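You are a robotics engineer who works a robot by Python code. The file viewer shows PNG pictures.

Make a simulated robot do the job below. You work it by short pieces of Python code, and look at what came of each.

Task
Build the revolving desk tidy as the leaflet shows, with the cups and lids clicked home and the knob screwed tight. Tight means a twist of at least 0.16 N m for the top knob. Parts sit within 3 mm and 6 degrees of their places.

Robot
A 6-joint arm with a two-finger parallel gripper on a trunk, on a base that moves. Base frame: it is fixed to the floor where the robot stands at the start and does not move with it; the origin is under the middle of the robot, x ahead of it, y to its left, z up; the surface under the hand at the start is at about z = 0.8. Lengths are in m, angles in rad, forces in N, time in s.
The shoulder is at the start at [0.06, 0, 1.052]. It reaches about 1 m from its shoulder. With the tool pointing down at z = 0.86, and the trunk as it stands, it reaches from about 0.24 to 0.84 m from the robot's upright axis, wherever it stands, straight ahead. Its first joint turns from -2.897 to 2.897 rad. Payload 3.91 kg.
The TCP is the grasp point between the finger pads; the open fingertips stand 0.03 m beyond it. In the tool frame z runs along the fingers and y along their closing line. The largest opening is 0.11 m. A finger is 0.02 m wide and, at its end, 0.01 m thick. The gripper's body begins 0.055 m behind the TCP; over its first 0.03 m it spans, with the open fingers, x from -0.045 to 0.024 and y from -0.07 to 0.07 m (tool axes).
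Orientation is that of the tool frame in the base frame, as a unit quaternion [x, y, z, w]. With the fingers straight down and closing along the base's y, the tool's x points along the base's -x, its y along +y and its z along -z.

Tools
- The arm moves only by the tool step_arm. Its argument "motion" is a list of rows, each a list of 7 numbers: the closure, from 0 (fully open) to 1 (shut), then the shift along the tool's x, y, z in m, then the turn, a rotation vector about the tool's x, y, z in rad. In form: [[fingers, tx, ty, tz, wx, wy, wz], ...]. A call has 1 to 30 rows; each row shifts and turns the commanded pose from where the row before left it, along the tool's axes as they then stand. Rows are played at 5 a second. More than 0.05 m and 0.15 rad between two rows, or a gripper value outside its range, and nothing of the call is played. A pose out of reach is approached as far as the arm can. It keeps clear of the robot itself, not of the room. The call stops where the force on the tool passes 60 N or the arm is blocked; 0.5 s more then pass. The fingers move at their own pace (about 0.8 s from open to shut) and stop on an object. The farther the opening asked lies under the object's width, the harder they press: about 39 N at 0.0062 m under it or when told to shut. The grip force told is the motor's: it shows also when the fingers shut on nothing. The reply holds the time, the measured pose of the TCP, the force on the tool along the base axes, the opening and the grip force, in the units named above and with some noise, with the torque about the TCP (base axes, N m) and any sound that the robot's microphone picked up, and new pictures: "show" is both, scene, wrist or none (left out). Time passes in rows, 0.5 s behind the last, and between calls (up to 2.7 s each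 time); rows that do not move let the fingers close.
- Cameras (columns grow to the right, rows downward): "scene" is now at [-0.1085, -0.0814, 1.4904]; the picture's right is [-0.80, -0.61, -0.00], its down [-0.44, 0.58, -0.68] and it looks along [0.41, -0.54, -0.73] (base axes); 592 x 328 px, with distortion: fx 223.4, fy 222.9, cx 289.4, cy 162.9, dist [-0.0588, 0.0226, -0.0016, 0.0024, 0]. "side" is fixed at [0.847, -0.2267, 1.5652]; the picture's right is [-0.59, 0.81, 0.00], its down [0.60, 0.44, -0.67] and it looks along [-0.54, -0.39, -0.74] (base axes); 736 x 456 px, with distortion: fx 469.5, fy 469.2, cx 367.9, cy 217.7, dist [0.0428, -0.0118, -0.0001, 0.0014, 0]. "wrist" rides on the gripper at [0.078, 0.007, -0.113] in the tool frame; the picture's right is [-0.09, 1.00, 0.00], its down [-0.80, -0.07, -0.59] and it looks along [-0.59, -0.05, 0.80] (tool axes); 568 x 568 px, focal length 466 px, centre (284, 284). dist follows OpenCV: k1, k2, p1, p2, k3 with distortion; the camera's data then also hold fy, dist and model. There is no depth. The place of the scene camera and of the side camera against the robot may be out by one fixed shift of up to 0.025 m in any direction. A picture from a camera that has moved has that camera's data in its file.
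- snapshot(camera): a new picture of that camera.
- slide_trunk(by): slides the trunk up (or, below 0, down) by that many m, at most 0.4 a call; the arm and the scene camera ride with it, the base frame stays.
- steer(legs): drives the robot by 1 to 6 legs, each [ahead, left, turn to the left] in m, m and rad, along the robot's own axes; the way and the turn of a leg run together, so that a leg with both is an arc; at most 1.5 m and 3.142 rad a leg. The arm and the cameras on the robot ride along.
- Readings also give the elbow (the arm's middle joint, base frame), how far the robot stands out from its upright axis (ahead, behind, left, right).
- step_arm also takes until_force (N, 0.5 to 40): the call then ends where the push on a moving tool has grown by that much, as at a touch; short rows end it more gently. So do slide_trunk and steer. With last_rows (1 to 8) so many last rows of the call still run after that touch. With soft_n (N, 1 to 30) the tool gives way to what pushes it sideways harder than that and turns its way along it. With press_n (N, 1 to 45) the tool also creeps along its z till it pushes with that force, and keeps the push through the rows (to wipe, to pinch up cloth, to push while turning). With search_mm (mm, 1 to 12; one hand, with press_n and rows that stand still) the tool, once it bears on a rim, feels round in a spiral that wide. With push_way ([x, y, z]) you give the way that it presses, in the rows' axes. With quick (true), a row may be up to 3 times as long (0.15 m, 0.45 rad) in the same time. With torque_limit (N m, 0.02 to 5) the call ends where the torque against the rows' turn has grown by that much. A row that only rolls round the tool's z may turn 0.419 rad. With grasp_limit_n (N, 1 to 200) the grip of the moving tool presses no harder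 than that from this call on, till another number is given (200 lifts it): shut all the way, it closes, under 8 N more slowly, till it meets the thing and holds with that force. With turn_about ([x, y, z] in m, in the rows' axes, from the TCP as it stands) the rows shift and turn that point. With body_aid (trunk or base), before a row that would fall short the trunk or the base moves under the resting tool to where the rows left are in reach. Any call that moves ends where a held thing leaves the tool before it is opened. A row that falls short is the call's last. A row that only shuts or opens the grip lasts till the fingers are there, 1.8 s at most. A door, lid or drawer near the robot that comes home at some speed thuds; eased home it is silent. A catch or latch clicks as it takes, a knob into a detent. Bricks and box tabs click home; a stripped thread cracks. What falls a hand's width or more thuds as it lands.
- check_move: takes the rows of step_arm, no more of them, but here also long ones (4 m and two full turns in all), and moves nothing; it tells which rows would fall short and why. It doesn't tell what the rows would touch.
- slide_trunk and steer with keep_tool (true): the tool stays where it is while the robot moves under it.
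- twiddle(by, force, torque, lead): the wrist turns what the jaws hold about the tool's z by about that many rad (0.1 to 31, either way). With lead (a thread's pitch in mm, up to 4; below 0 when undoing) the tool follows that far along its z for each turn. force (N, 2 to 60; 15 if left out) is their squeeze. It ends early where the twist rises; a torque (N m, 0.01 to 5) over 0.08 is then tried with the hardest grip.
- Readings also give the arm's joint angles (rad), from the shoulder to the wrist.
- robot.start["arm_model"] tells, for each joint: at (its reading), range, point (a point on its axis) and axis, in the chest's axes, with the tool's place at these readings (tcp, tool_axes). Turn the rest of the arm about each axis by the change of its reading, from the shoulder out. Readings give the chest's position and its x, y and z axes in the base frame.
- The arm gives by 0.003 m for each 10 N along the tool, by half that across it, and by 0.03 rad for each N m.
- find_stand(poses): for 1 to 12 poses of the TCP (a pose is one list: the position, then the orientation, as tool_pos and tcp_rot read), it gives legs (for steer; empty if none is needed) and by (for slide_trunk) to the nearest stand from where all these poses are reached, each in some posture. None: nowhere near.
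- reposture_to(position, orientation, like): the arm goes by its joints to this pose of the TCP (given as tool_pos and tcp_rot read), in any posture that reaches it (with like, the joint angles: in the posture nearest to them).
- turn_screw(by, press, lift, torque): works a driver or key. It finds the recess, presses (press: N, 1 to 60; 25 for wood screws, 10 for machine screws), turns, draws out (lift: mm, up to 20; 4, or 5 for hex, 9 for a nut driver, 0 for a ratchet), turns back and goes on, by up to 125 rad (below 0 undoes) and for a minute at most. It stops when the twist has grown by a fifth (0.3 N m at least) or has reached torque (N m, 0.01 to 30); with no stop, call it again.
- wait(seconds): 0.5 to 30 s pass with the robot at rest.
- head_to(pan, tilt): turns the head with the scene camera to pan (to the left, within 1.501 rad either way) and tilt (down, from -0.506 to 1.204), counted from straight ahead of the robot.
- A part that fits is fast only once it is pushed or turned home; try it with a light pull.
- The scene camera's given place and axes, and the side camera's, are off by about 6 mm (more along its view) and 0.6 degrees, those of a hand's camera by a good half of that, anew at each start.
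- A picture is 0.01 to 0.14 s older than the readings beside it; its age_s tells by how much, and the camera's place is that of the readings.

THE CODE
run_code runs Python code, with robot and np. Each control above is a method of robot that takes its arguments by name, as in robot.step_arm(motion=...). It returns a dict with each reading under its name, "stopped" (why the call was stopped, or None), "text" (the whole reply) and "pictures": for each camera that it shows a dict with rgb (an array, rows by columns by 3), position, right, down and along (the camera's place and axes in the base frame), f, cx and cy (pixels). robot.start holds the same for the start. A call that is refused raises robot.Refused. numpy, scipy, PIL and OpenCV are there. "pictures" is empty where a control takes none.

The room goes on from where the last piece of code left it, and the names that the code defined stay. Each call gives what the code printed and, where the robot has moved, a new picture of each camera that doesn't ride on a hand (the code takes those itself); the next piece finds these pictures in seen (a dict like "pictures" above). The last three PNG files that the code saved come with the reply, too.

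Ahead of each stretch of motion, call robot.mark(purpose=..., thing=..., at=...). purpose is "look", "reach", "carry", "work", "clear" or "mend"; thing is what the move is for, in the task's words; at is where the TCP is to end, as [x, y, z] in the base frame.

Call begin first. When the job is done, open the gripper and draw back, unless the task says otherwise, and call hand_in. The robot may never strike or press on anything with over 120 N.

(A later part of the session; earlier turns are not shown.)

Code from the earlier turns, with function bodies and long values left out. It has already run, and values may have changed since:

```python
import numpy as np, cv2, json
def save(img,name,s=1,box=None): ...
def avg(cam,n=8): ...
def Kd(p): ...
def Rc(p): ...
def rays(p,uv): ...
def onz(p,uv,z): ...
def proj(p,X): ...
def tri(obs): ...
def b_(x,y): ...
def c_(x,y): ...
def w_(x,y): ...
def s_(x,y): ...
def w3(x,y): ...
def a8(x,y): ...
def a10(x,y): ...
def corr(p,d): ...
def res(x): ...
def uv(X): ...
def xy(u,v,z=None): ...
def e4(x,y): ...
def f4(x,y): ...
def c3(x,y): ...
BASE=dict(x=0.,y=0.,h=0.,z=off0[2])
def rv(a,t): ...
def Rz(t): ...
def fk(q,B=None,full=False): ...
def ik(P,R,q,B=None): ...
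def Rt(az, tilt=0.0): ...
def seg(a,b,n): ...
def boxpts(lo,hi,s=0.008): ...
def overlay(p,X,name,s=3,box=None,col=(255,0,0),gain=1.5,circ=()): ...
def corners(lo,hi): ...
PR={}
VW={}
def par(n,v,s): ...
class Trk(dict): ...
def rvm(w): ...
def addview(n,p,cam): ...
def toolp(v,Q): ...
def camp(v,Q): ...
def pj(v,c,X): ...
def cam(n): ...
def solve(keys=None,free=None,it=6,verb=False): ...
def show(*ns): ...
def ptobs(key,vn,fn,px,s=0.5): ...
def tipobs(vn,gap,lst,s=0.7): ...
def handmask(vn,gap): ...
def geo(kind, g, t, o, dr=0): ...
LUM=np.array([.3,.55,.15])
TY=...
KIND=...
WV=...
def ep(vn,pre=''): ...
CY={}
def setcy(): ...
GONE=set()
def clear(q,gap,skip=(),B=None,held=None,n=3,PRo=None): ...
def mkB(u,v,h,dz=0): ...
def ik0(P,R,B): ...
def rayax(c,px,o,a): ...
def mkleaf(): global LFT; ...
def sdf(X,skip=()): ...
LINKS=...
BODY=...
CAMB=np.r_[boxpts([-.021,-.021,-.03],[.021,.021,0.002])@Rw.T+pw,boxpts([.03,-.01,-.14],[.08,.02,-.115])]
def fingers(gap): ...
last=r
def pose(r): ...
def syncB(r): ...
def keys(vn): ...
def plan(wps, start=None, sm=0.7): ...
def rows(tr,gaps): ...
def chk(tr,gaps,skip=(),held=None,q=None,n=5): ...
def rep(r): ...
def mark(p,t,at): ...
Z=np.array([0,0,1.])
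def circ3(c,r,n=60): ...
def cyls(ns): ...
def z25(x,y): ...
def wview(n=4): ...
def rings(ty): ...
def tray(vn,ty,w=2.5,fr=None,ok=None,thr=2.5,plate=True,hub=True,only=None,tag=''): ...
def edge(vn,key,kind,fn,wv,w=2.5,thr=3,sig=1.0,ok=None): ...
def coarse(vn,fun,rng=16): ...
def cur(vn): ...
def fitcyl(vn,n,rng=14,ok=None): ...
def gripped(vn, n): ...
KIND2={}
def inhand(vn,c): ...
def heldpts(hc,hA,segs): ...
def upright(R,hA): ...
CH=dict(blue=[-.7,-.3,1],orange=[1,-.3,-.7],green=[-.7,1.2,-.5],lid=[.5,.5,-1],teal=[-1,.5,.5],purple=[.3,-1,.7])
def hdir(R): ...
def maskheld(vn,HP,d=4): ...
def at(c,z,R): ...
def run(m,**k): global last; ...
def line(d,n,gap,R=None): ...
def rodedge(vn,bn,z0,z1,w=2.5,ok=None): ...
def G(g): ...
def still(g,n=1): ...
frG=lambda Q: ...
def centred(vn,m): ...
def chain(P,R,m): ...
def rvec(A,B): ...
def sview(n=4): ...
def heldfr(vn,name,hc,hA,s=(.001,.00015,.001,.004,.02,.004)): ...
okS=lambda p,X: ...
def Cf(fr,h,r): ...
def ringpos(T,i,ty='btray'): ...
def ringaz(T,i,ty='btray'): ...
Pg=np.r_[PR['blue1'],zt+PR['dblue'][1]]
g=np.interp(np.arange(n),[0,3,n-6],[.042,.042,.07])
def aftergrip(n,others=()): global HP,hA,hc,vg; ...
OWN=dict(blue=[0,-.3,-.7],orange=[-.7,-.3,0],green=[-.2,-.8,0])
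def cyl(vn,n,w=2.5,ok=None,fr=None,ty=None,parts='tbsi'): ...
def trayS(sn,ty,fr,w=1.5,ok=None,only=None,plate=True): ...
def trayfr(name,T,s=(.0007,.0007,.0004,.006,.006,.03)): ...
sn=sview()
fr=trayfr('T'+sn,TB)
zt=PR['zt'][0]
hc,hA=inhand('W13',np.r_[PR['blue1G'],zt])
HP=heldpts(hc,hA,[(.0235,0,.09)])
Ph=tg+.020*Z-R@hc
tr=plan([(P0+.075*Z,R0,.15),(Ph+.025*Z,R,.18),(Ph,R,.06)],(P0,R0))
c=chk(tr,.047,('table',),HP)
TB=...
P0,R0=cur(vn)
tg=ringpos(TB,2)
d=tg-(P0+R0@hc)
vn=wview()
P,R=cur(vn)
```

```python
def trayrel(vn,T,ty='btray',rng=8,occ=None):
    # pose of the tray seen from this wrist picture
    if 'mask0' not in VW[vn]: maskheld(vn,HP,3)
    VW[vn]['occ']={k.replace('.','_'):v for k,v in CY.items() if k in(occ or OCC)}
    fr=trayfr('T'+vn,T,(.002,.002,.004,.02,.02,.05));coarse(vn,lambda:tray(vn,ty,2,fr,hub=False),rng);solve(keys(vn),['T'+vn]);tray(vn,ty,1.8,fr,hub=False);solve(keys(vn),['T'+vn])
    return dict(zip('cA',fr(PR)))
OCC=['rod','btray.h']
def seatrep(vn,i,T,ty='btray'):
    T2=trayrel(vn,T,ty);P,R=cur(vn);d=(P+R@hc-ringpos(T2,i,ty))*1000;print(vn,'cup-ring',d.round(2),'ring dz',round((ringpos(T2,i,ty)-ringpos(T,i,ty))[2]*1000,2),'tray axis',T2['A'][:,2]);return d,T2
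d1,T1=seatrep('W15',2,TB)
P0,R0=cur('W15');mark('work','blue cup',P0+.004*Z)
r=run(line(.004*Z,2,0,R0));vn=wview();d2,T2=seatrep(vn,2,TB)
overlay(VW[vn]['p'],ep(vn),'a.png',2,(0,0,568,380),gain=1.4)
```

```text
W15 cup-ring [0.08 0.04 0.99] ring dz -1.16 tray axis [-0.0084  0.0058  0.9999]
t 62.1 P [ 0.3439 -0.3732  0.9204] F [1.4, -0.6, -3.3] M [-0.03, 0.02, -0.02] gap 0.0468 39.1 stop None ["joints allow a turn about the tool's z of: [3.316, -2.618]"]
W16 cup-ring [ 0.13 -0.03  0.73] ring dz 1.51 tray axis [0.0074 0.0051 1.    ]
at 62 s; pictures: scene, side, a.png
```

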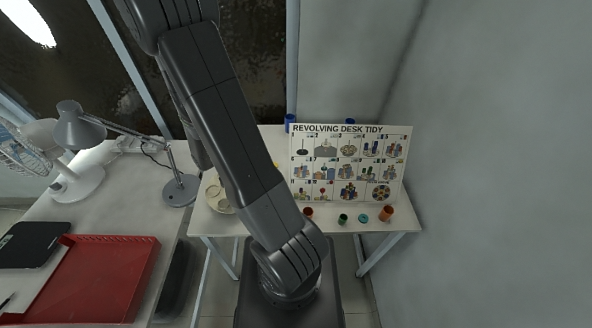

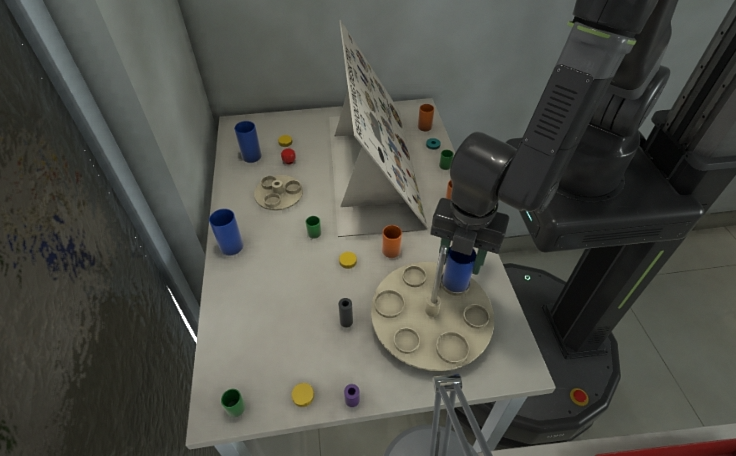

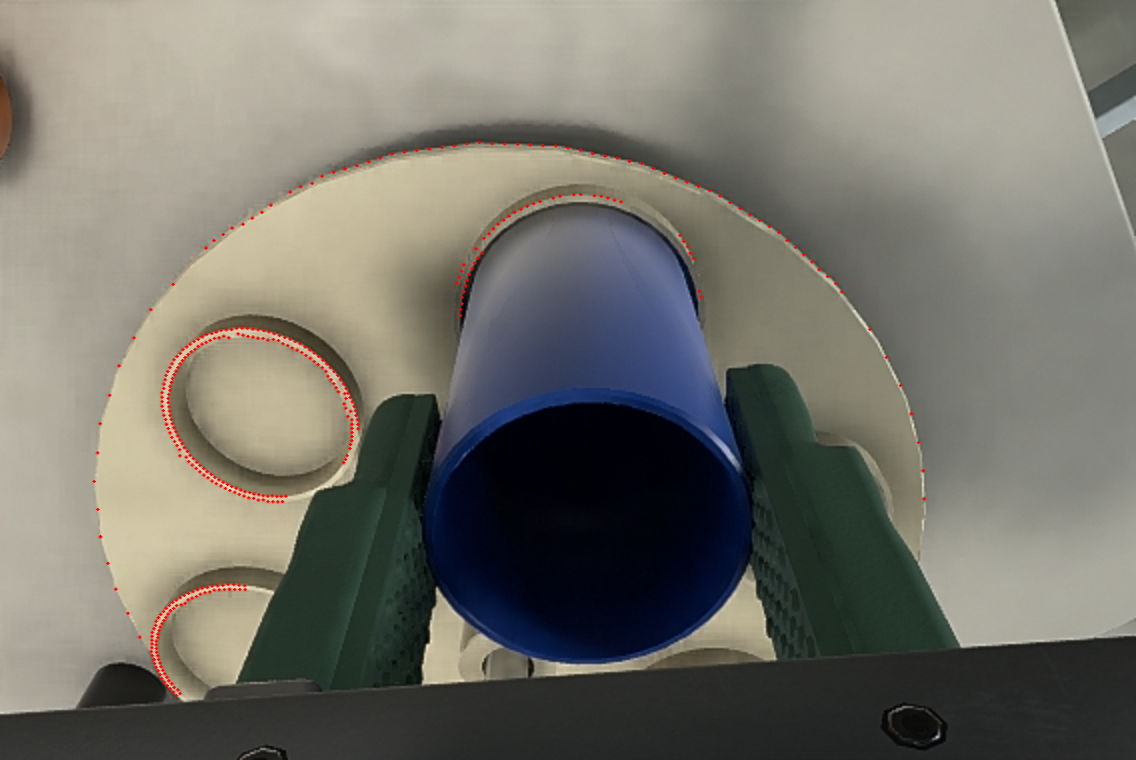

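```python
PLACED={}
def setplaced():
    for n,(ty,i) in PLACED.items():
        T=TB if ty=='btray' else TS;p=ringpos(T,i,ty);D=PR['d'+KIND[n]]
        CY[n]=(p[:2],D[0]+.0005,p[2],p[2]+D[1]) if KIND[n]!='lid' else (p[:2],.018,p[2]+.033,p[2]+.043)
        if n not in OCC: OCC.append(n)
PLACED['blue1']=('btray',2);setplaced()
P0,R0=cur(vn);P0=P0-.002*Z;R=Rt(-85);Pg=np.r_[PR['blue2'],zt+PR['dblue'][1]]
tr=plan([(P0+.05*Z,R0,.15),(xy(.23,.13,1.07),Rt(-40)),(xy(.27,.36,1.08),Rt(-70)),(Pg+.12*Z,R),(Pg+.03*Z,R,.18),(Pg,R,.08)],(P0,R0));n=len(tr)-1
g=np.interp(np.arange(n),[0,3,n-6],[.064,.064,.07]);c=chk(tr,g,n=8)
if c>5:
    mark('clear','blue cup',P0);run(line(-.002*Z,1,0,R0)+still(.064))
    mark('reach','blue cup',Pg);r=run(rows(tr,g)+still(.07)+still(0));aftergrip('blue2')
```

```text
rows 23 ikerr 0.0000 maxdq 0.13 minq6 0.40 q [-0.09  1.26  0.75 -0.    1.14 -0.02] [(6, 'fing-blue1', 0), (11, 'fing-blue2', 19), (22, 'body-rod', 0), (38, 'body-window', 18), (40, 'arm-window', 18), (43, 'arm-rod', 0), (48, 'fing-rod', 0), (53, 'fing-btray', 0)]
t 63.0 P [ 0.3425 -0.3728  0.9195] F [-0.3, 0.4, 0.0] M [0.03, -0.03, -0.01] gap 0.0642 0.0 stop None ["joints allow a turn about the tool's z of: [3.316, -2.618]"]
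t 69.7 P [ 0.5105 -0.7981  0.8882] F [-0.8, -0.3, -0.1] M [0.02, 0.0, -0.03] gap 0.0465 38.8 stop None ['mean force: [-0.14, 0.23, 0.24]', "joints allow a turn about the tool's z of: [2.967, -2.967]"]
W17 shift [-0.5  5. ]
rms 0.23748186182408298 148
moved [ 0.9086 -1.0187]
hc [-0.7544 -0.0128 90.1397] [ 0.0018 -0.0015 -1.    ]
at 70 s; pictures: scene, side, a.png
```

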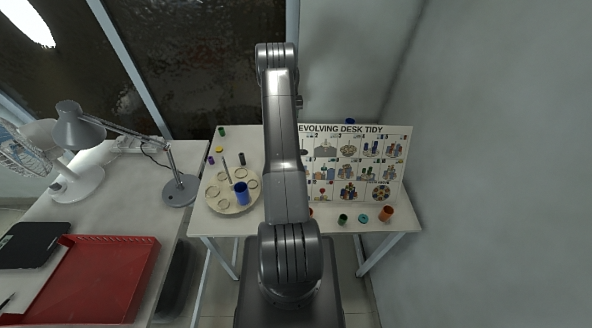

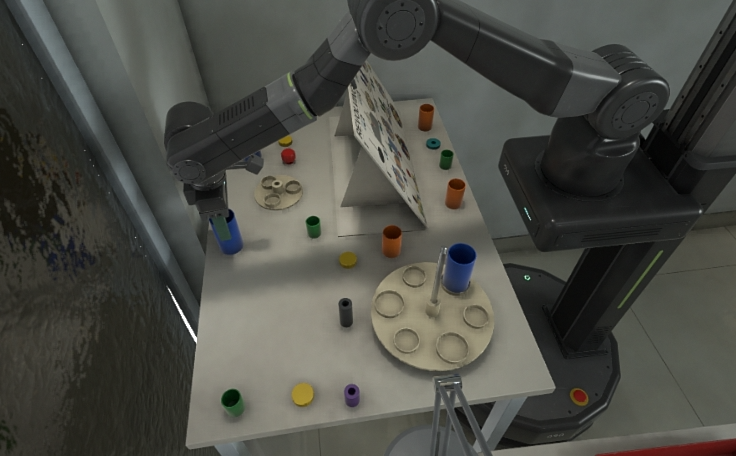

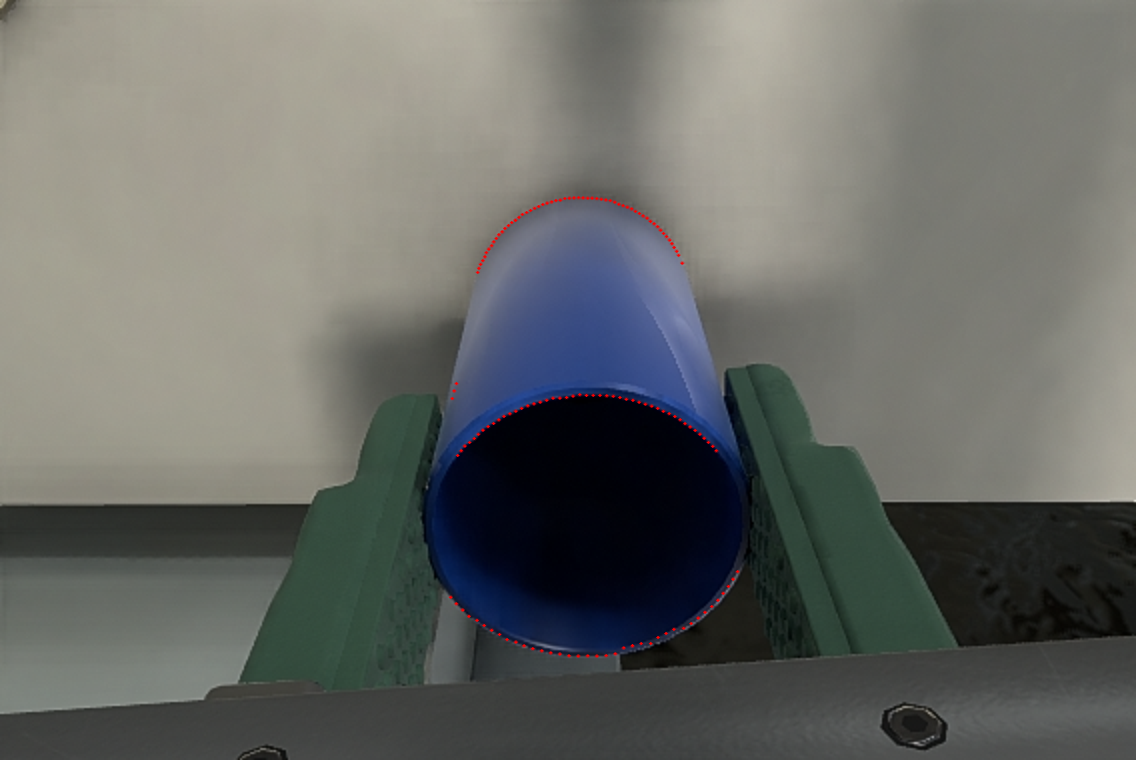

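```python
def armmask(sn):
    v=VW[sn];c=camp(v,PR);m=np.zeros(v['p']['rgb'].shape[:2],np.uint8);P,R,Ts,_,_=fk(np.array(last['joint angles']),None,True)
    for l,cs_,r in LINKS:
        X=cs_@Ts[l][0].T+Ts[l][1];dep=(X-c[0])@c[1][:,2]
        for a,d in zip(pj(v,c,X),dep):
            if d>.1 and np.abs(a).max()<3000: cv2.circle(m,tuple(a.astype(int).tolist()),int(r*1.1/d*v['p']['f']),1,-1)
    for X in(BODY,CAMB,fingers(last['finger_gap']),HP): cv2.fillConvexPoly(m,cv2.convexHull(np.round(pj(v,c,X@R.T+P)).astype(np.int32)),1)
    v['mask']=cv2.dilate(m,np.ones((5,5),np.uint8))
def sidetray(T,ty='btray',s=(.0007,.0007,.0004,.006,.006,.05)):
    global sn,frT
    sn=sview();armmask(sn);VW[sn]['occ']={k.replace('.','_'):v for k,v in CY.items() if k in OCC};frT=trayfr('T'+sn,T,s)
    for w in(2.5,1.5,1.5): trayS(sn,ty,frT,w);solve(keys(sn),['T'+sn])
    show('T'+sn);return dict(zip('cA',frT(PR)))
def hoverfit(i,ty='btray'):
    global vn
    vn=wview();maskheld(vn,HP,3);VW[vn]['occ']={k.replace('.','_'):v for k,v in CY.items() if k in OCC}
    print(vn,coarse(vn,lambda:tray(vn,ty,2,frT,hub=False),8));solve(keys(vn)+keys(sn),['v'+vn,'T'+sn]);tray(vn,ty,2,frT,hub=False);solve(keys(vn)+keys(sn),['v'+vn,'T'+sn],verb=True)
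    T=dict(zip('cA',frT(PR)));P,R=cur(vn);print('off',(P+R@hc-ringpos(T,i,ty))*1000,R@hA[:,2],T['A'][:,2]);show('v'+vn)
    overlay(VW[vn]['p'],ep(vn),'a.png',2,(0,0,568,380),gain=1.4);return T
TB=sidetray(TB)
P0,R0=cur(vg);R=upright(Rt(-140),hA);Ph=ringpos(TB,0)+.020*Z-R@hc
tr=plan([(P0+.06*Z,R0,.15),(xy(.28,.47,1.0),Rt(-100)),(xy(.085,.30,1.0),R),(Ph+.03*Z,R,.18),(Ph,R,.06)],(P0,R0));c=chk(tr,.047,('table',),HP,n=8)
if c>8:
    mark('carry','blue cup',Ph);r=run(rows(tr,0));TB=hoverfit(0)
```

```text
TS4 [  0.02  -0.14   0.19  -3.21   0.14 -11.91] +- [0.26 0.18 0.37 4.17 4.01 2.63]
rows 22 ikerr 0.0000 maxdq 0.18 minq6 0.65 q [-0.9   0.73  1.77  0.    0.65  1.74] [(11, 'held-btray', 21), (23, 'body-rod', 19), (31, 'fing-rod', 16), (35, 'held-dome', 21), (35, 'held-washer', 21), (37, 'body-window', 0), (39, 'arm-window', 0), (39, 'held-btray.h', 17)]
t 75.1 P [ 0.4611 -0.3166  0.9393] F [-1.2, -0.2, 0.2] M [-0.06, 0.01, -0.01] gap 0.0465 38.6 stop None ["joints allow a turn about the tool's z of: [1.222, -4.712]"]
W18 [-2.   1.5]
rms 0.26591887357575666 859
off [ 0.5941 -1.3052 20.0306] [-0.0019  0.004   1.    ] [-0.0016  0.0012  1.    ]
vW18 [ 1.01  0.5  -0.21  0.02 -0.12 -0.15] +- [0.22 0.18 0.31 0.95 0.96 0.92]
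at 75 s; pictures: scene, side, a.png
```

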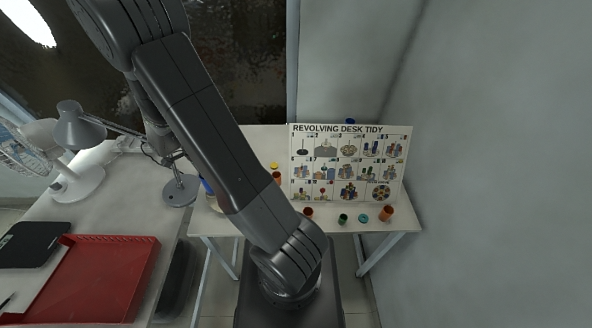

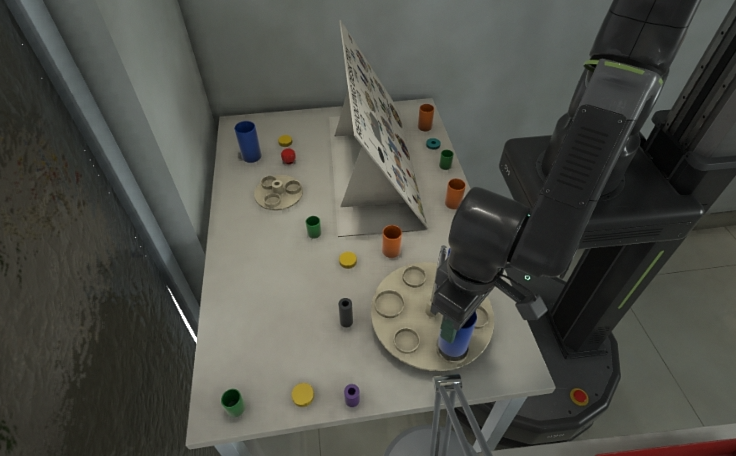

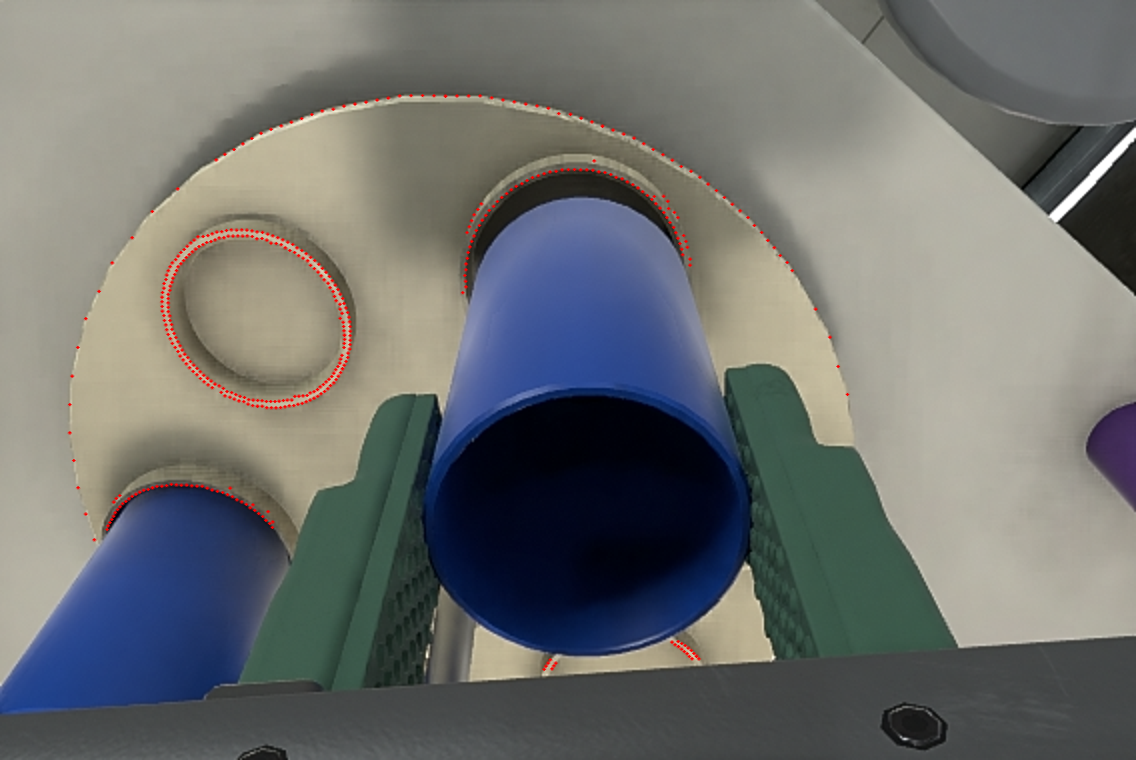

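```python
def press(thing,T,i,ty='btray',F=12,over=.009,pull=.004):
    global vn
    P0,R0=cur(vn);tg=ringpos(T,i,ty);d=tg-(P0+R0@hc);assert np.hypot(*d[:2])<.006
    mark('work',thing,P0+d)
    r=run(line([d[0],d[1],-.008],2,0,R0)+line((d[2]+.008-over)*Z,10,0,R0),until_force=F)
    vn=wview();d1,_=seatrep(vn,i,T,ty)
    if 'snap' in r['text'] or 'click' in r['text']:
        mark('work',thing,cur(vn)[0]+pull*Z);r=run(line(pull*Z,2,0,R0));vn=wview();d2,_=seatrep(vn,i,T,ty)
    overlay(VW[vn]['p'],ep(vn),'a.png',2,(0,0,568,380),gain=1.4)
press('blue cup',TB,0)
```

```text
t 78.0 P [ 0.4615 -0.3143  0.9217] F [-0.4, 0.1, 2.8] M [-0.08, 0.04, 0.07] gap 0.0465 39.1 stop stopped in row 12: the force on the tool changed by as much as was asked; the commanded pose now lies on the row's line, as far along as the tool got ["joints allow a turn about the tool's z of: [1.222, -4.712]", 'heard: snap', "stopped in row 12: the force on the tool changed by as much as was asked; the commanded pose now lies on the row's line, as far along as the tool got"]
W19 cup-ring [-0.48 -0.59  0.03] ring dz 1.38 tray axis [-0.0092  0.0065  0.9999]
t 78.8 P [ 0.461  -0.3141  0.9227] F [-0.1, -0.4, -2.7] M [0.12, -0.13, 0.0] gap 0.0465 39.0 stop None ["joints allow a turn about the tool's z of: [1.222, -4.712]"]
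W20 cup-ring [-0.34 -0.23  0.45] ring dz 2.6 tray axis [-0.0102 -0.0032  0.9999]
at 79 s; pictures: scene, side, a.png
```

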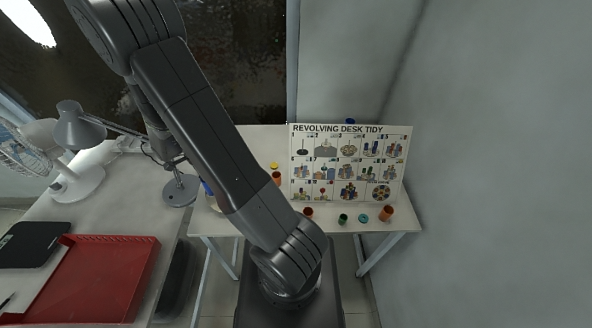

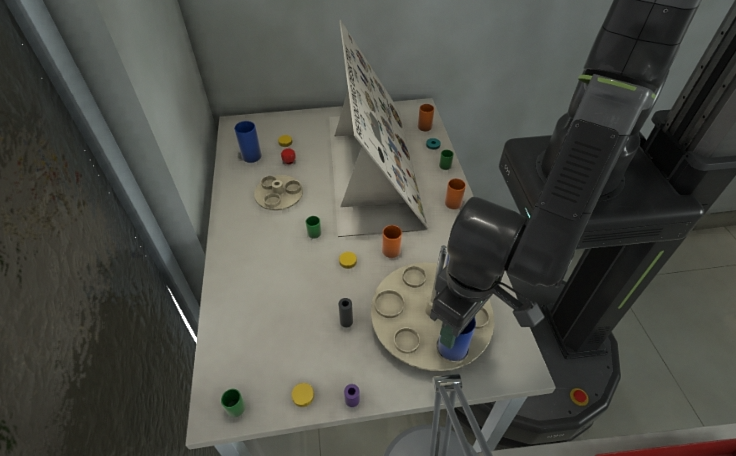

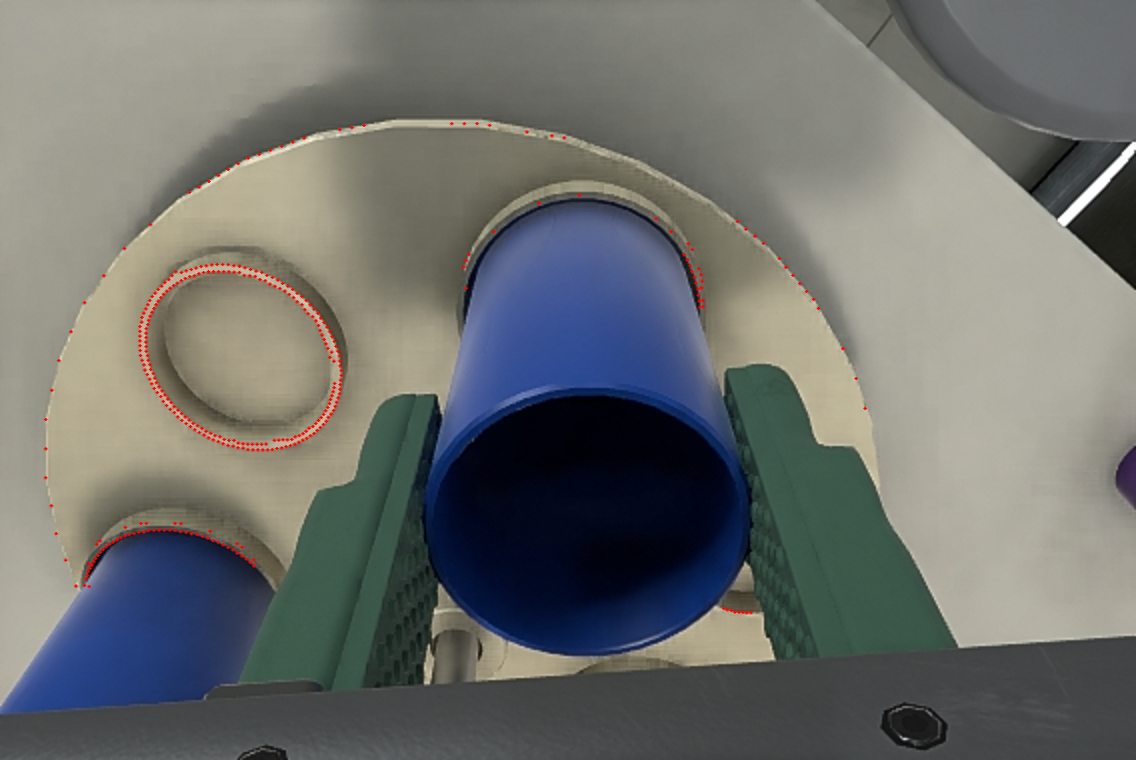

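```python
PLACED['blue2']=('btray',0);setplaced()
P0,R0=cur(vn);P0=P0-.002*Z;R=Rt(-10);Pg=np.r_[PR['blue3'],zt+PR['dblue'][1]];show('blue3')
tr=plan([(P0+.05*Z,R0,.15),(xy(.075,.18,1.075),Rt(-130)),(xy(.33,.42,1.10),Rt(-70)),(Pg+.13*Z,R),(Pg+.03*Z,R,.18),(Pg,R,.08)],(P0,R0));n=len(tr)-1
g=np.interp(np.arange(n),[0,3,n-6],[.064,.064,.072]);c=chk(tr,g,n=8)
if c>5 and n<=28:
    mark('clear','blue cup',P0);run(line(-.002*Z,1,0,R0)+still(.064))
    mark('reach','blue cup',Pg);r=run(rows(tr,g)+still(.072)+still(0));aftergrip('blue3')
```

```text
blue3 [ 284.87 -969.08] +- [0.87 1.08]
rows 29 ikerr 0.0000 maxdq 0.22 minq6 0.60 q [ 0.31  1.33  0.59 -0.    1.23 -1.73] [(7, 'fing-blue2', 0), (12, 'fing-blue3', 25), (23, 'body-rod', 0), (24, 'fing-rod', 5), (44, 'fing-knob', 28), (45, 'arm-rod', 0), (50, 'body-lamp1', 0), (52, 'body-lamp2', 0)]
at 79 s; pictures: none, as the robot has not moved
```

```python
def grab(thing,tr,g,**k):
    mark('reach',thing,tr[-1][0]);m=rows(tr,g)
    if len(m)<=28: return run(m+still(g[-1])+still(0),**k)
    r=run(m);assert not r['stopped'];return run(still(0),**k)
mark('clear','blue cup',P0);run(line(-.002*Z,1,0,R0)+still(.064))
grab('blue cup',tr,g);aftergrip('blue3')
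```

```text
t 79.7 P [ 0.4608 -0.3138  0.9223] F [0.0, -1.0, 0.4] M [0.01, 0.02, 0.0] gap 0.0633 0.0 stop None ["joints allow a turn about the tool's z of: [1.222, -4.712]"]
t 86.5 P [ 0.2859 -0.9683  0.8866] F [0.3, 1.1, -0.9] M [0.01, -0.01, 0.0] gap 0.0725 0.1 stop None ["joints allow a turn about the tool's z of: [4.712, -1.222]"]
t 87.8 P [ 0.2855 -0.9687  0.8863] F [0.6, 1.2, 0.4] M [0.0, 0.0, -0.03] gap 0.0459 39.5 stop None ['mean force: [-0.06, 0.05, 0.25]', "joints allow a turn about the tool's z of: [4.712, -1.222]"]
W21 shift [0.  7.5]
rms 0.23743536075940416 84
moved [1.4808 0.6547]
hc [ 0.8097 -0.5273 87.1666] [-0.0068  0.0053 -1.    ]
at 88 s; pictures: scene, side, a.png
```

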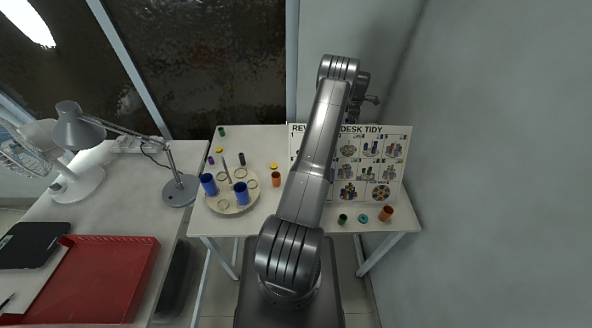

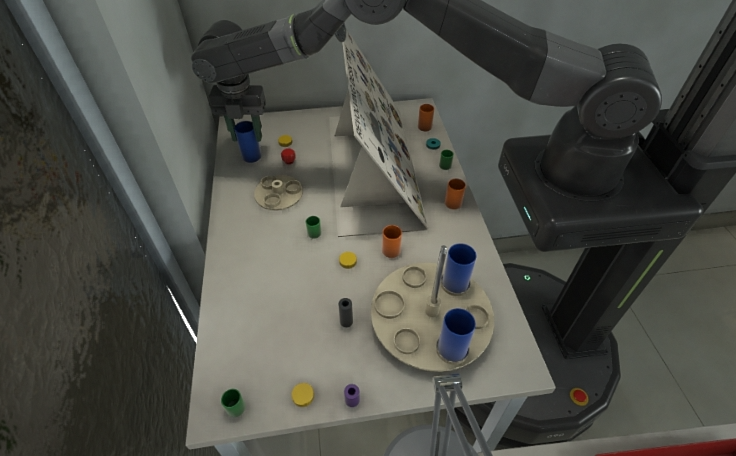

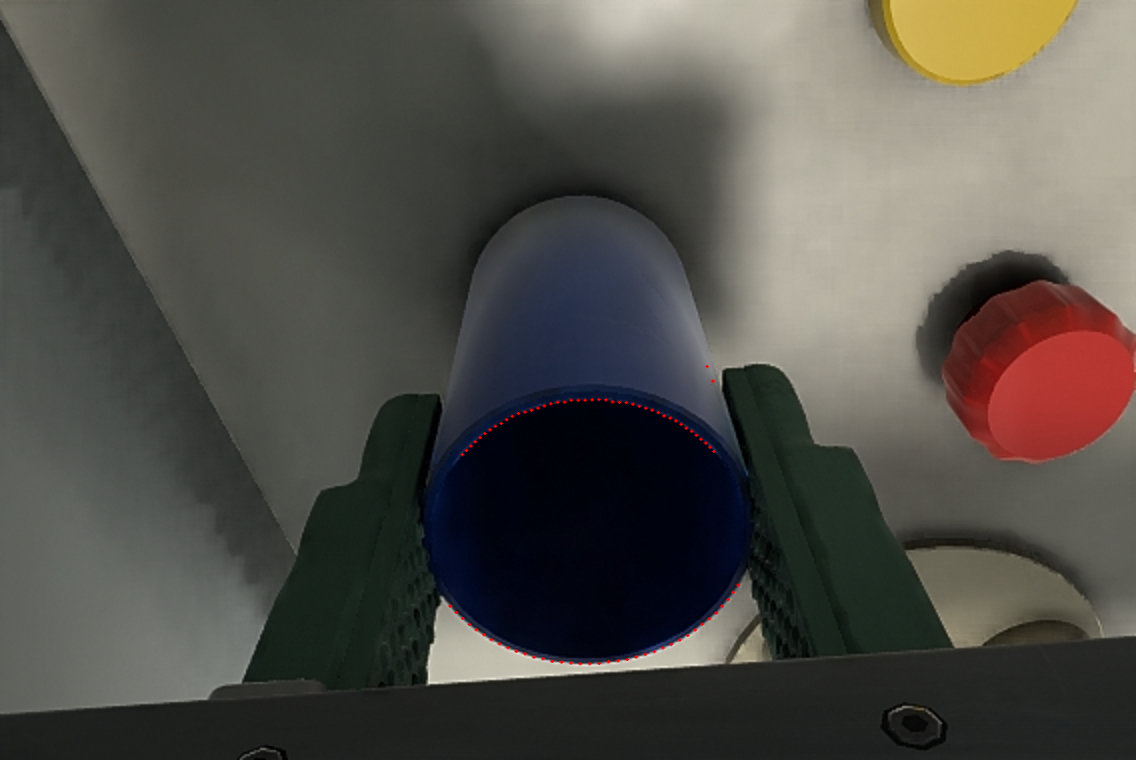

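```python
def squareup(segs=None):
    global hc,hA,HP
    a=hA[:,2];b=a*[1,0,1];b/=np.linalg.norm(b);Rr=rvm(np.cross(a,b));g=np.array([0,0,.02]);HP=(HP-g)@Rr.T+g;hc=g+Rr@(hc-g);hA=Rr@hA;hc[1]=0
squareup();print(hc,hA[:,2]);fitcyl('W21','lid3',12)
TB=sidetray(TB)
P0,R0=cur(vg);R=upright(Rt(35),hA);Ph=ringpos(TB,4)+.020*Z-R@hc
tr=plan([(P0+.075*Z,R0,.15),(xy(.56,.49,.99),R0),(xy(.25,.41,1.0),Rt(20)),(Ph+.05*Z,R,.2),(Ph,R,.08)],(P0,R0));c=chk(tr,.047,('table',),HP,n=8)
if c>8:
    mark('carry','blue cup',Ph);r=run(rows(tr,0));TB=hoverfit(4)
```

```text
[0.0008 0.     0.0872] [-0.0068  0.     -1.    ]
TS5 [ 0.74  0.41  0.03 -3.89  4.84 -5.51] +- [0.27 0.19 0.37 4.46 4.06 3.11]
rows 24 ikerr 0.0000 maxdq 0.10 minq6 0.68 q [-0.59  0.76  1.7   0.01  0.68 -1.62] [(12, 'held-btray', 23), (26, 'body-rod', 21), (34, 'held-washer', 23), (36, 'fing-rod', 20), (36, 'held-dome', 23), (40, 'held-btray.h', 20), (41, 'held-base', 23), (42, 'held-dark', 18)]
t 93.6 P [ 0.4529 -0.4461  0.9334] F [0.4, -0.4, -0.1] M [0.03, -0.01, -0.04] gap 0.0459 38.9 stop None ["joints allow a turn about the tool's z of: [4.538, -1.396]"]
W22 [-1.  3.]
rms 0.2675474098566325 804
off [-1.227  -2.6243 17.3299] [-0.0022  0.0044  1.    ] [0.0005 0.0036 1.    ]
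vW22 [-0.11 -1.3   0.37 -0.65  0.19 -0.3 ] +- [0.23 0.2  0.32 0.96 0.97 0.94]
at 94 s; pictures: scene, side, a.png
```

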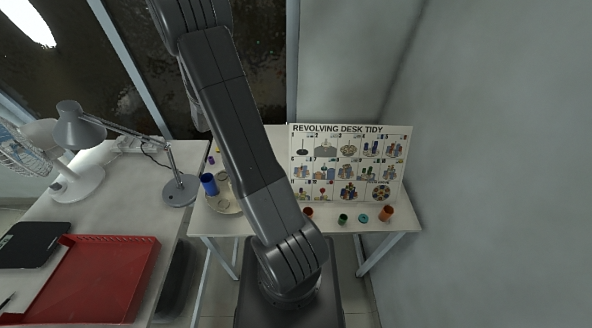

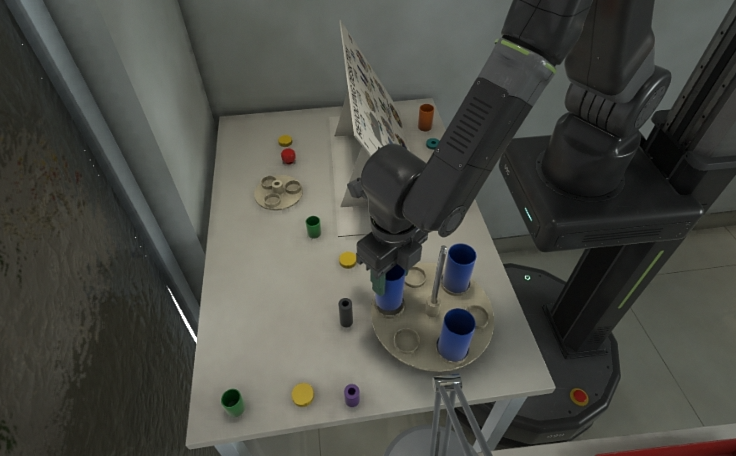

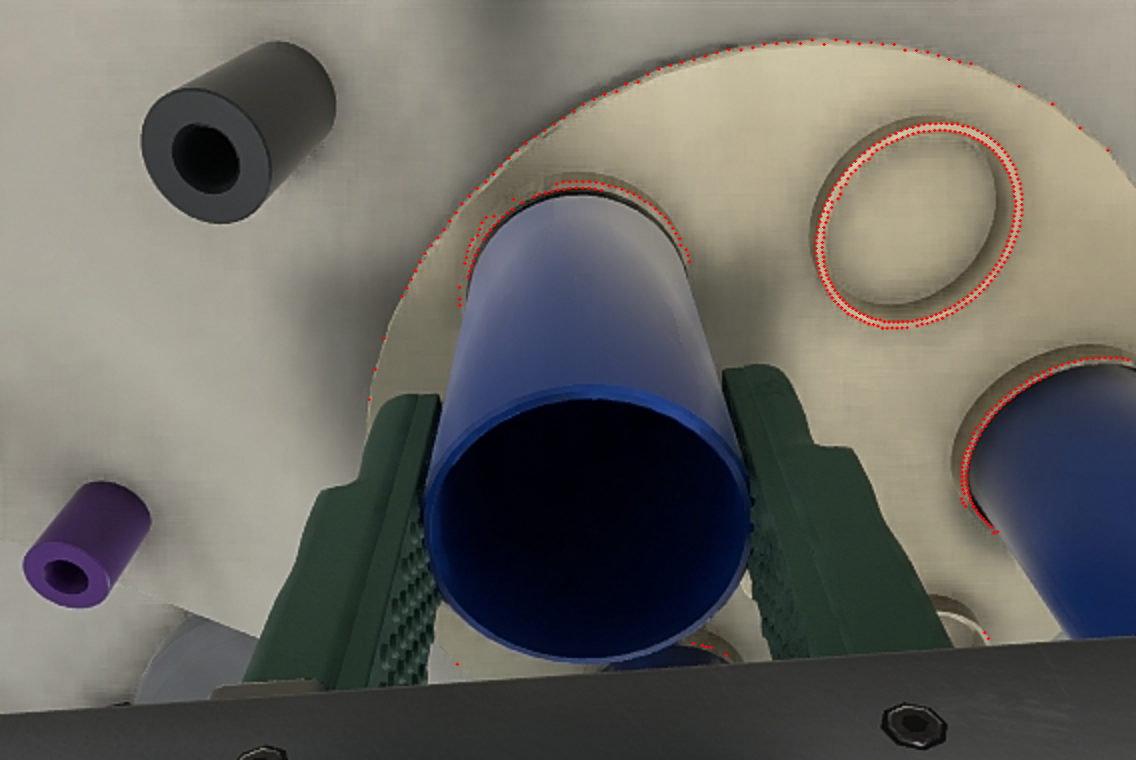

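```python
def press(thing,T,i,ty='btray',F=12,over=.010,pull=.004):
    global vn
    P0,R0=cur(vn);tg=ringpos(T,i,ty);d=tg-(P0+R0@hc);assert np.hypot(*d[:2])<.006
    D=PR['d'+ty];a=max(0,-d[2]-(D[3]-D[1])-.003)
    mark('work',thing,P0+d)
    r=run(line([d[0],d[1],-a],2,0,R0)+line((d[2]+a-over)*Z,10,0,R0),until_force=F)
    vn=wview();d1,_=seatrep(vn,i,T,ty)
    if 'snap' in r['text'] or 'click' in r['text']:
        mark('work',thing,cur(vn)[0]+pull*Z);r=run(line(pull*Z,2,0,R0));vn=wview();d2,_=seatrep(vn,i,T,ty)
    overlay(VW[vn]['p'],ep(vn),'a.png',2,(0,0,568,380),gain=1.4)
def rep(r):
    P,R=pose(r);snd=[l for l in r['text'].split('\n') if l.split(':')[0] not in('clock','tool_pos','tcp_rot','ft_force','moment','finger_gap','gripper_force','joint angles','elbow','trunk travel left (down, up)','robot x, y, heading','stands out','chest position','chest axes','head pan, tilt',"joints allow a turn about the tool's z of") and l!=r['stopped']]
    print('t',r['clock'],'P',P,'F',r['ft_force'],'M',r['moment'],'gap',r['finger_gap'],r['gripper_force'],'stop',(r['stopped'] or '').split('; the commanded')[0],snd)
print(fitcyl(vn,'dark',8),fitcyl(vn,'purple',8))
press('blue cup',TB,4)
```

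```text
[0.5 2.5] [0.5 1.5]
t 96.2 P [ 0.4542 -0.444   0.916 ] F [0.0, -1.8, 1.6] M [0.07, 0.1, 0.01] gap 0.0459 39.0 stop stopped in row 11: the force on the tool changed by as much as was asked ['heard: snap']
W23 cup-ring [-0.32  0.19  0.77] ring dz 0.28 tray axis [0.0016 0.0005 1.    ]
t 96.9 P [ 0.4527 -0.4429  0.9193] F [2.0, -2.9, -4.0] M [-0.34, -0.21, -0.06] gap 0.0459 38.9 stop  []
W24 cup-ring [-0.27 -0.12  0.95] ring dz 1.36 tray axis [-0.0076  0.0126  0.9999]
at 97 s; pictures: scene, side, a.png
```

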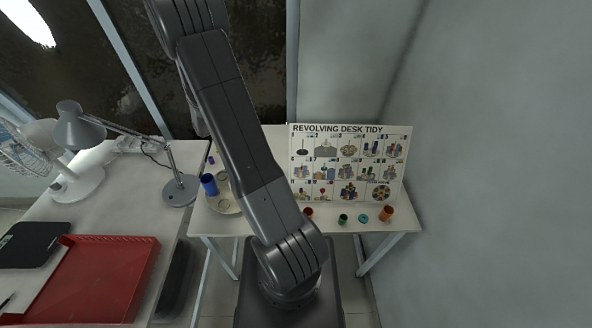

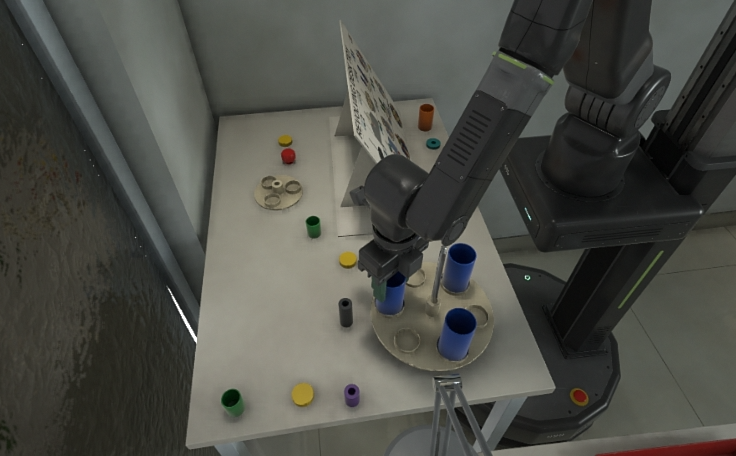

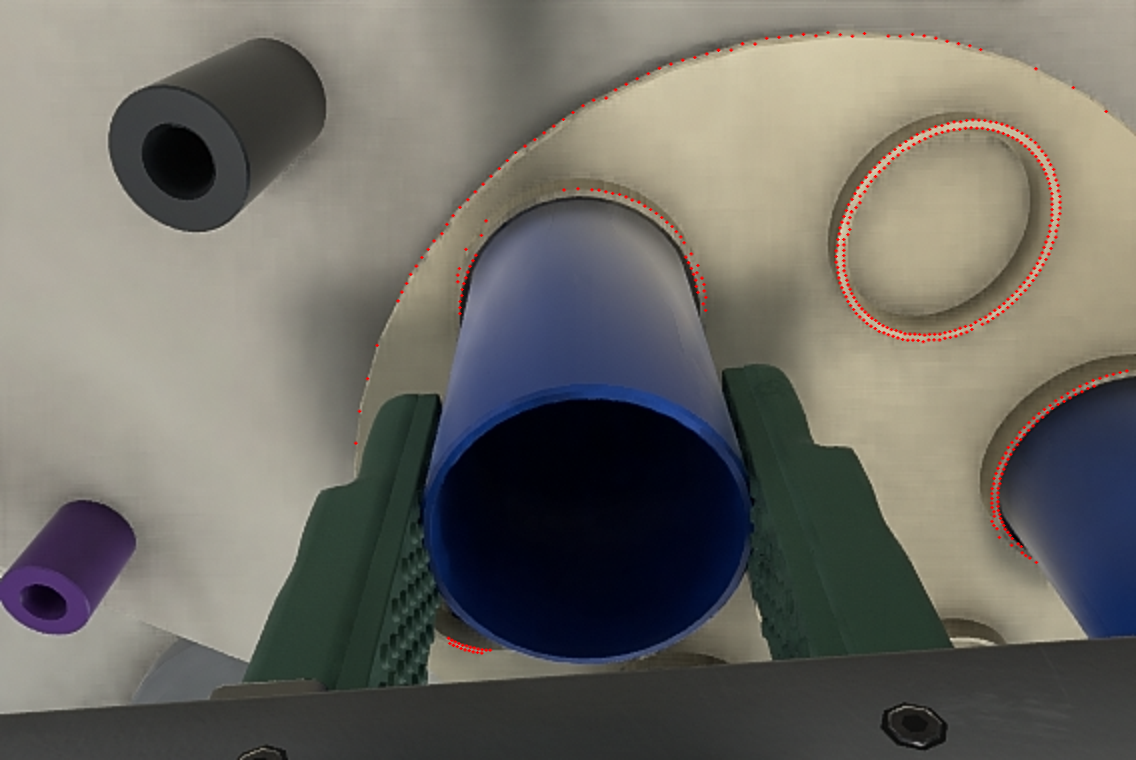

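```python
PLACED['blue3']=('btray',4);setplaced();vlast=vn
def gpose(c,z,R,g): return np.r_[c[:2],z]-R@np.array(g)
def scan(c,z,g,gap,skip,tilts,azs,lim=12):
    for t in tilts:
        s=''
        for az in azs:
            R=Rt(az,t);q,e=ik0(gpose(c,z,R,g),R,BASE)
            if e<1e-3:
                d=clear(q,gap,skip,n=1)[0]
                if d[0]>=lim: s+=f' {az}:{d[0]}{d[1] if d[0]<25 else ""}(q6 {q[5]:.1f})' if abs(q[5])<.3 else f' {az}:{d[0]}{d[1] if d[0]<25 else ""}'
        print('  tilt',t,s)
gO=[0,0,.015]
for n in('or1','or2','or3'): print(n);scan(PR[n],zt+.0594-.012,gO,.056,(n,),(0,7,-7),range(-195,90,15))
for i in(1,3,5): p=ringpos(TB,i);print(i,ringaz(TB,i));scan(p,p[2]+.0594-.012,gO,.05,(),(0,7,-7),range(-240,90,15))
```

```text
or1
  tilt 0 
  tilt 7  -30:23body-leaflet -15:13cam-leaflet
  tilt -7  -195:13body-leaflet
or2
  tilt 0  -195:32(q6 -0.1) -180:32(q6 -0.1) -165:32(q6 -0.1) -150:32(q6 -0.1) -135:32(q6 -0.1) -120:32(q6 -0.1) -105:32(q6 -0.1) -90:32(q6 -0.1) -75:32(q6 -0.1) -60:32(q6 -0.1) -45:32(q6 -0.1) -30:32(q6 -0.1) -15:32(q6 -0.1) 0:32(q6 -0.1) 15:32(q6 -0.1) 30:32(q6 -0.1) 45:32(q6 -0.1) 60:32(q6 -0.1) 75:32(q6 -0.1)
  tilt 7  -195:31(q6 0.2) -180:31(q6 0.2) -165:31(q6 0.2) -150:31(q6 0.2) -135:31(q6 0.2) -120:31(q6 0.2) -105:31(q6 0.2) -90:31(q6 0.1) -30:31(q6 0.2) -15:31(q6 0.2) 0:31(q6 0.3) 15:31(q6 -0.1) 30:31(q6 -0.1) 45:31(q6 -0.2) 60:31(q6 -0.3) 75:31
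  tilt -7  -135:31(q6 -0.2) -120:31(q6 -0.3) -105:31 -90:31 -75:31(q6 0.1) -60:31(q6 0.1) -45:31(q6 0.1) -30:31(q6 0.1) -15:31(q6 0.2) 0:31(q6 0.2) 15:31(q6 0.2) 30:31(q6 0.2) 45:31(q6 0.2) 60:31(q6 0.2)
or3
  tilt 0  -195:27 -180:28 -165:27 -150:29 -135:32 -120:32 -105:30 -90:31 -75:30 -60:31 -45:31 -30:28 -15:22cam-wall 0:21cam-wall 15:20cam-wall 30:24cam-wall 60:32 75:30
  tilt 7  -195:27 -180:27 -165:27 -150:29 -135:31 -120:31 -105:30 -90:31 -75:29 -60:31 -45:31 -30:28 -15:27(q6 0.3) 0:28(q6 0.2) 15:27(q6 0.2) 30:29(q6 0.2) 60:31(q6 0.3) 75:29
  tilt -7  -195:27(q6 0.3) -180:28(q6 0.2) -165:27(q6 0.2) -150:29(q6 0.2) -135:31(q6 0.2) -120:31(q6 0.3) -105:29 -90:30 -75:31 -60:31 -45:30 -30:17cam-wall 60:25 75:18cam-leaflet
1 -108.15964815774205
  tilt 0  -210:13body-rod -195:14body-rod -30:13body-rod -15:14body-rod
  tilt 7  -210:12body-rod(q6 0.2) -195:14body-rod(q6 0.3) -30:12body-rod -15:13body-rod 0:12body-rod
  tilt -7  -195:13body-rod -180:12body-rod -105:12fing-blue1(q6 0.2) -30:12body-rod(q6 0.2) -15:14body-rod(q6 0.3)
3 11.84148972243461
  tilt 0  -75:12body-rod
  tilt 7  -75:12body-rod
  tilt -7  -75:12body-rod(q6 0.2) 15:12fing-blue3
5 131.86032001886247
  tilt 0  -150:12body-rod -135:13body-rod 30:12body-rod 45:13body-rod
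  tilt 7  -135:13body-rod -120:12body-rod 45:13body-rod
  tilt -7  -135:13body-rod 45:13body-rod 60:12body-rod
at 97 s; pictures: none, as the robot has not moved
```

```python
for n,azs in(('or1',range(-40,-10,5)),('or2',range(-125,-90,10))): print(n);scan(PR[n],zt+.0594-.012,gO,.054,(n,),(5,6),azs)
for i in(1,3,5): p=ringpos(TB,i);a=round(ringaz(TB,i));print(i,a);scan(p,p[2]+.0594-.012,gO,.046,(),(0,5),range(a-90,a+91,15),5)
sn_=sview();P,R=cur(vlast)
overlay(cam(sn_),np.r_[corners([-.027,-.058,-.118],[.027,.058,-.08]),corners([-.046,-.018,-.105],[-.02,.018,-.06]),corners([-.024,-.056,-.085],[.024,.056,-.055])]@R.T+P,'a.png',9,(340,170,450,290),gain=2.2)
```

```text
or1
  tilt 5  -35:15body-leaflet -30:18body-leaflet -25:20cam-leaflet -20:17cam-leaflet -15:12cam-leaflet
  tilt 6  -40:13body-leaflet -35:17body-leaflet -30:21body-leaflet -25:21cam-leaflet -20:18cam-leaflet -15:13cam-leaflet
or2
  tilt 5  -125:32(q6 0.1) -115:32(q6 0.1) -105:32(q6 0.1) -95:32(q6 0.1)
  tilt 6  -125:31(q6 0.2) -115:31(q6 0.1) -105:31(q6 0.1) -95:31(q6 0.1)
1 -108
  tilt 0  -198:14body-rod -183:11body-rod -168:9body-rod -153:11fing-blue2 -138:13fing-blue2 -123:11fing-blue2 -108:14fing-blue1 -93:11fing-blue1 -78:13fing-blue1 -63:11fing-blue1 -48:9body-rod -33:11body-rod -18:14body-rod
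  tilt 5  -198:14body-rod(q6 0.3) -183:11body-rod -153:12body-rod -138:13fing-blue2 -123:11fing-blue2 -108:11fing-blue1 -93:11fing-blue1 -78:13fing-blue1 -63:10body-rod -33:11body-rod -18:14body-rod
3 12
  tilt 0  -78:12body-rod -63:9body-rod -48:8body-rod -33:11fing-blue1 -18:13fing-blue1 -3:11fing-blue1 12:14fing-blue1 27:11fing-blue3 42:13fing-blue3 57:11fing-blue3 72:7body-rod 87:9body-rod 102:12body-rod
  tilt 5  -78:12body-rod -63:9body-rod -33:10body-rod -18:13fing-blue1 -3:11body-rod 12:11fing-blue1 27:11body-rod 42:13fing-blue3 57:9body-rod 87:9body-rod(q6 0.3) 102:12body-rod(q6 0.3)
5 132
  tilt 0  42:13body-rod 57:11body-rod 72:8body-rod 87:11fing-blue3 102:13fing-blue3 117:11fing-blue3 147:11fing-blue2 162:13fing-blue2 177:6cam-lamp1 192:8cam-lamp1 207:10body-rod 222:13body-rod
  tilt 5  42:13body-rod 57:11body-rod 87:10body-rod 102:13fing-blue3 117:11fing-blue3 147:11fing-blue2 162:13fing-blue2 177:11body-rod 207:10body-rod 222:13body-rod
at 97 s; pictures: a.png
```

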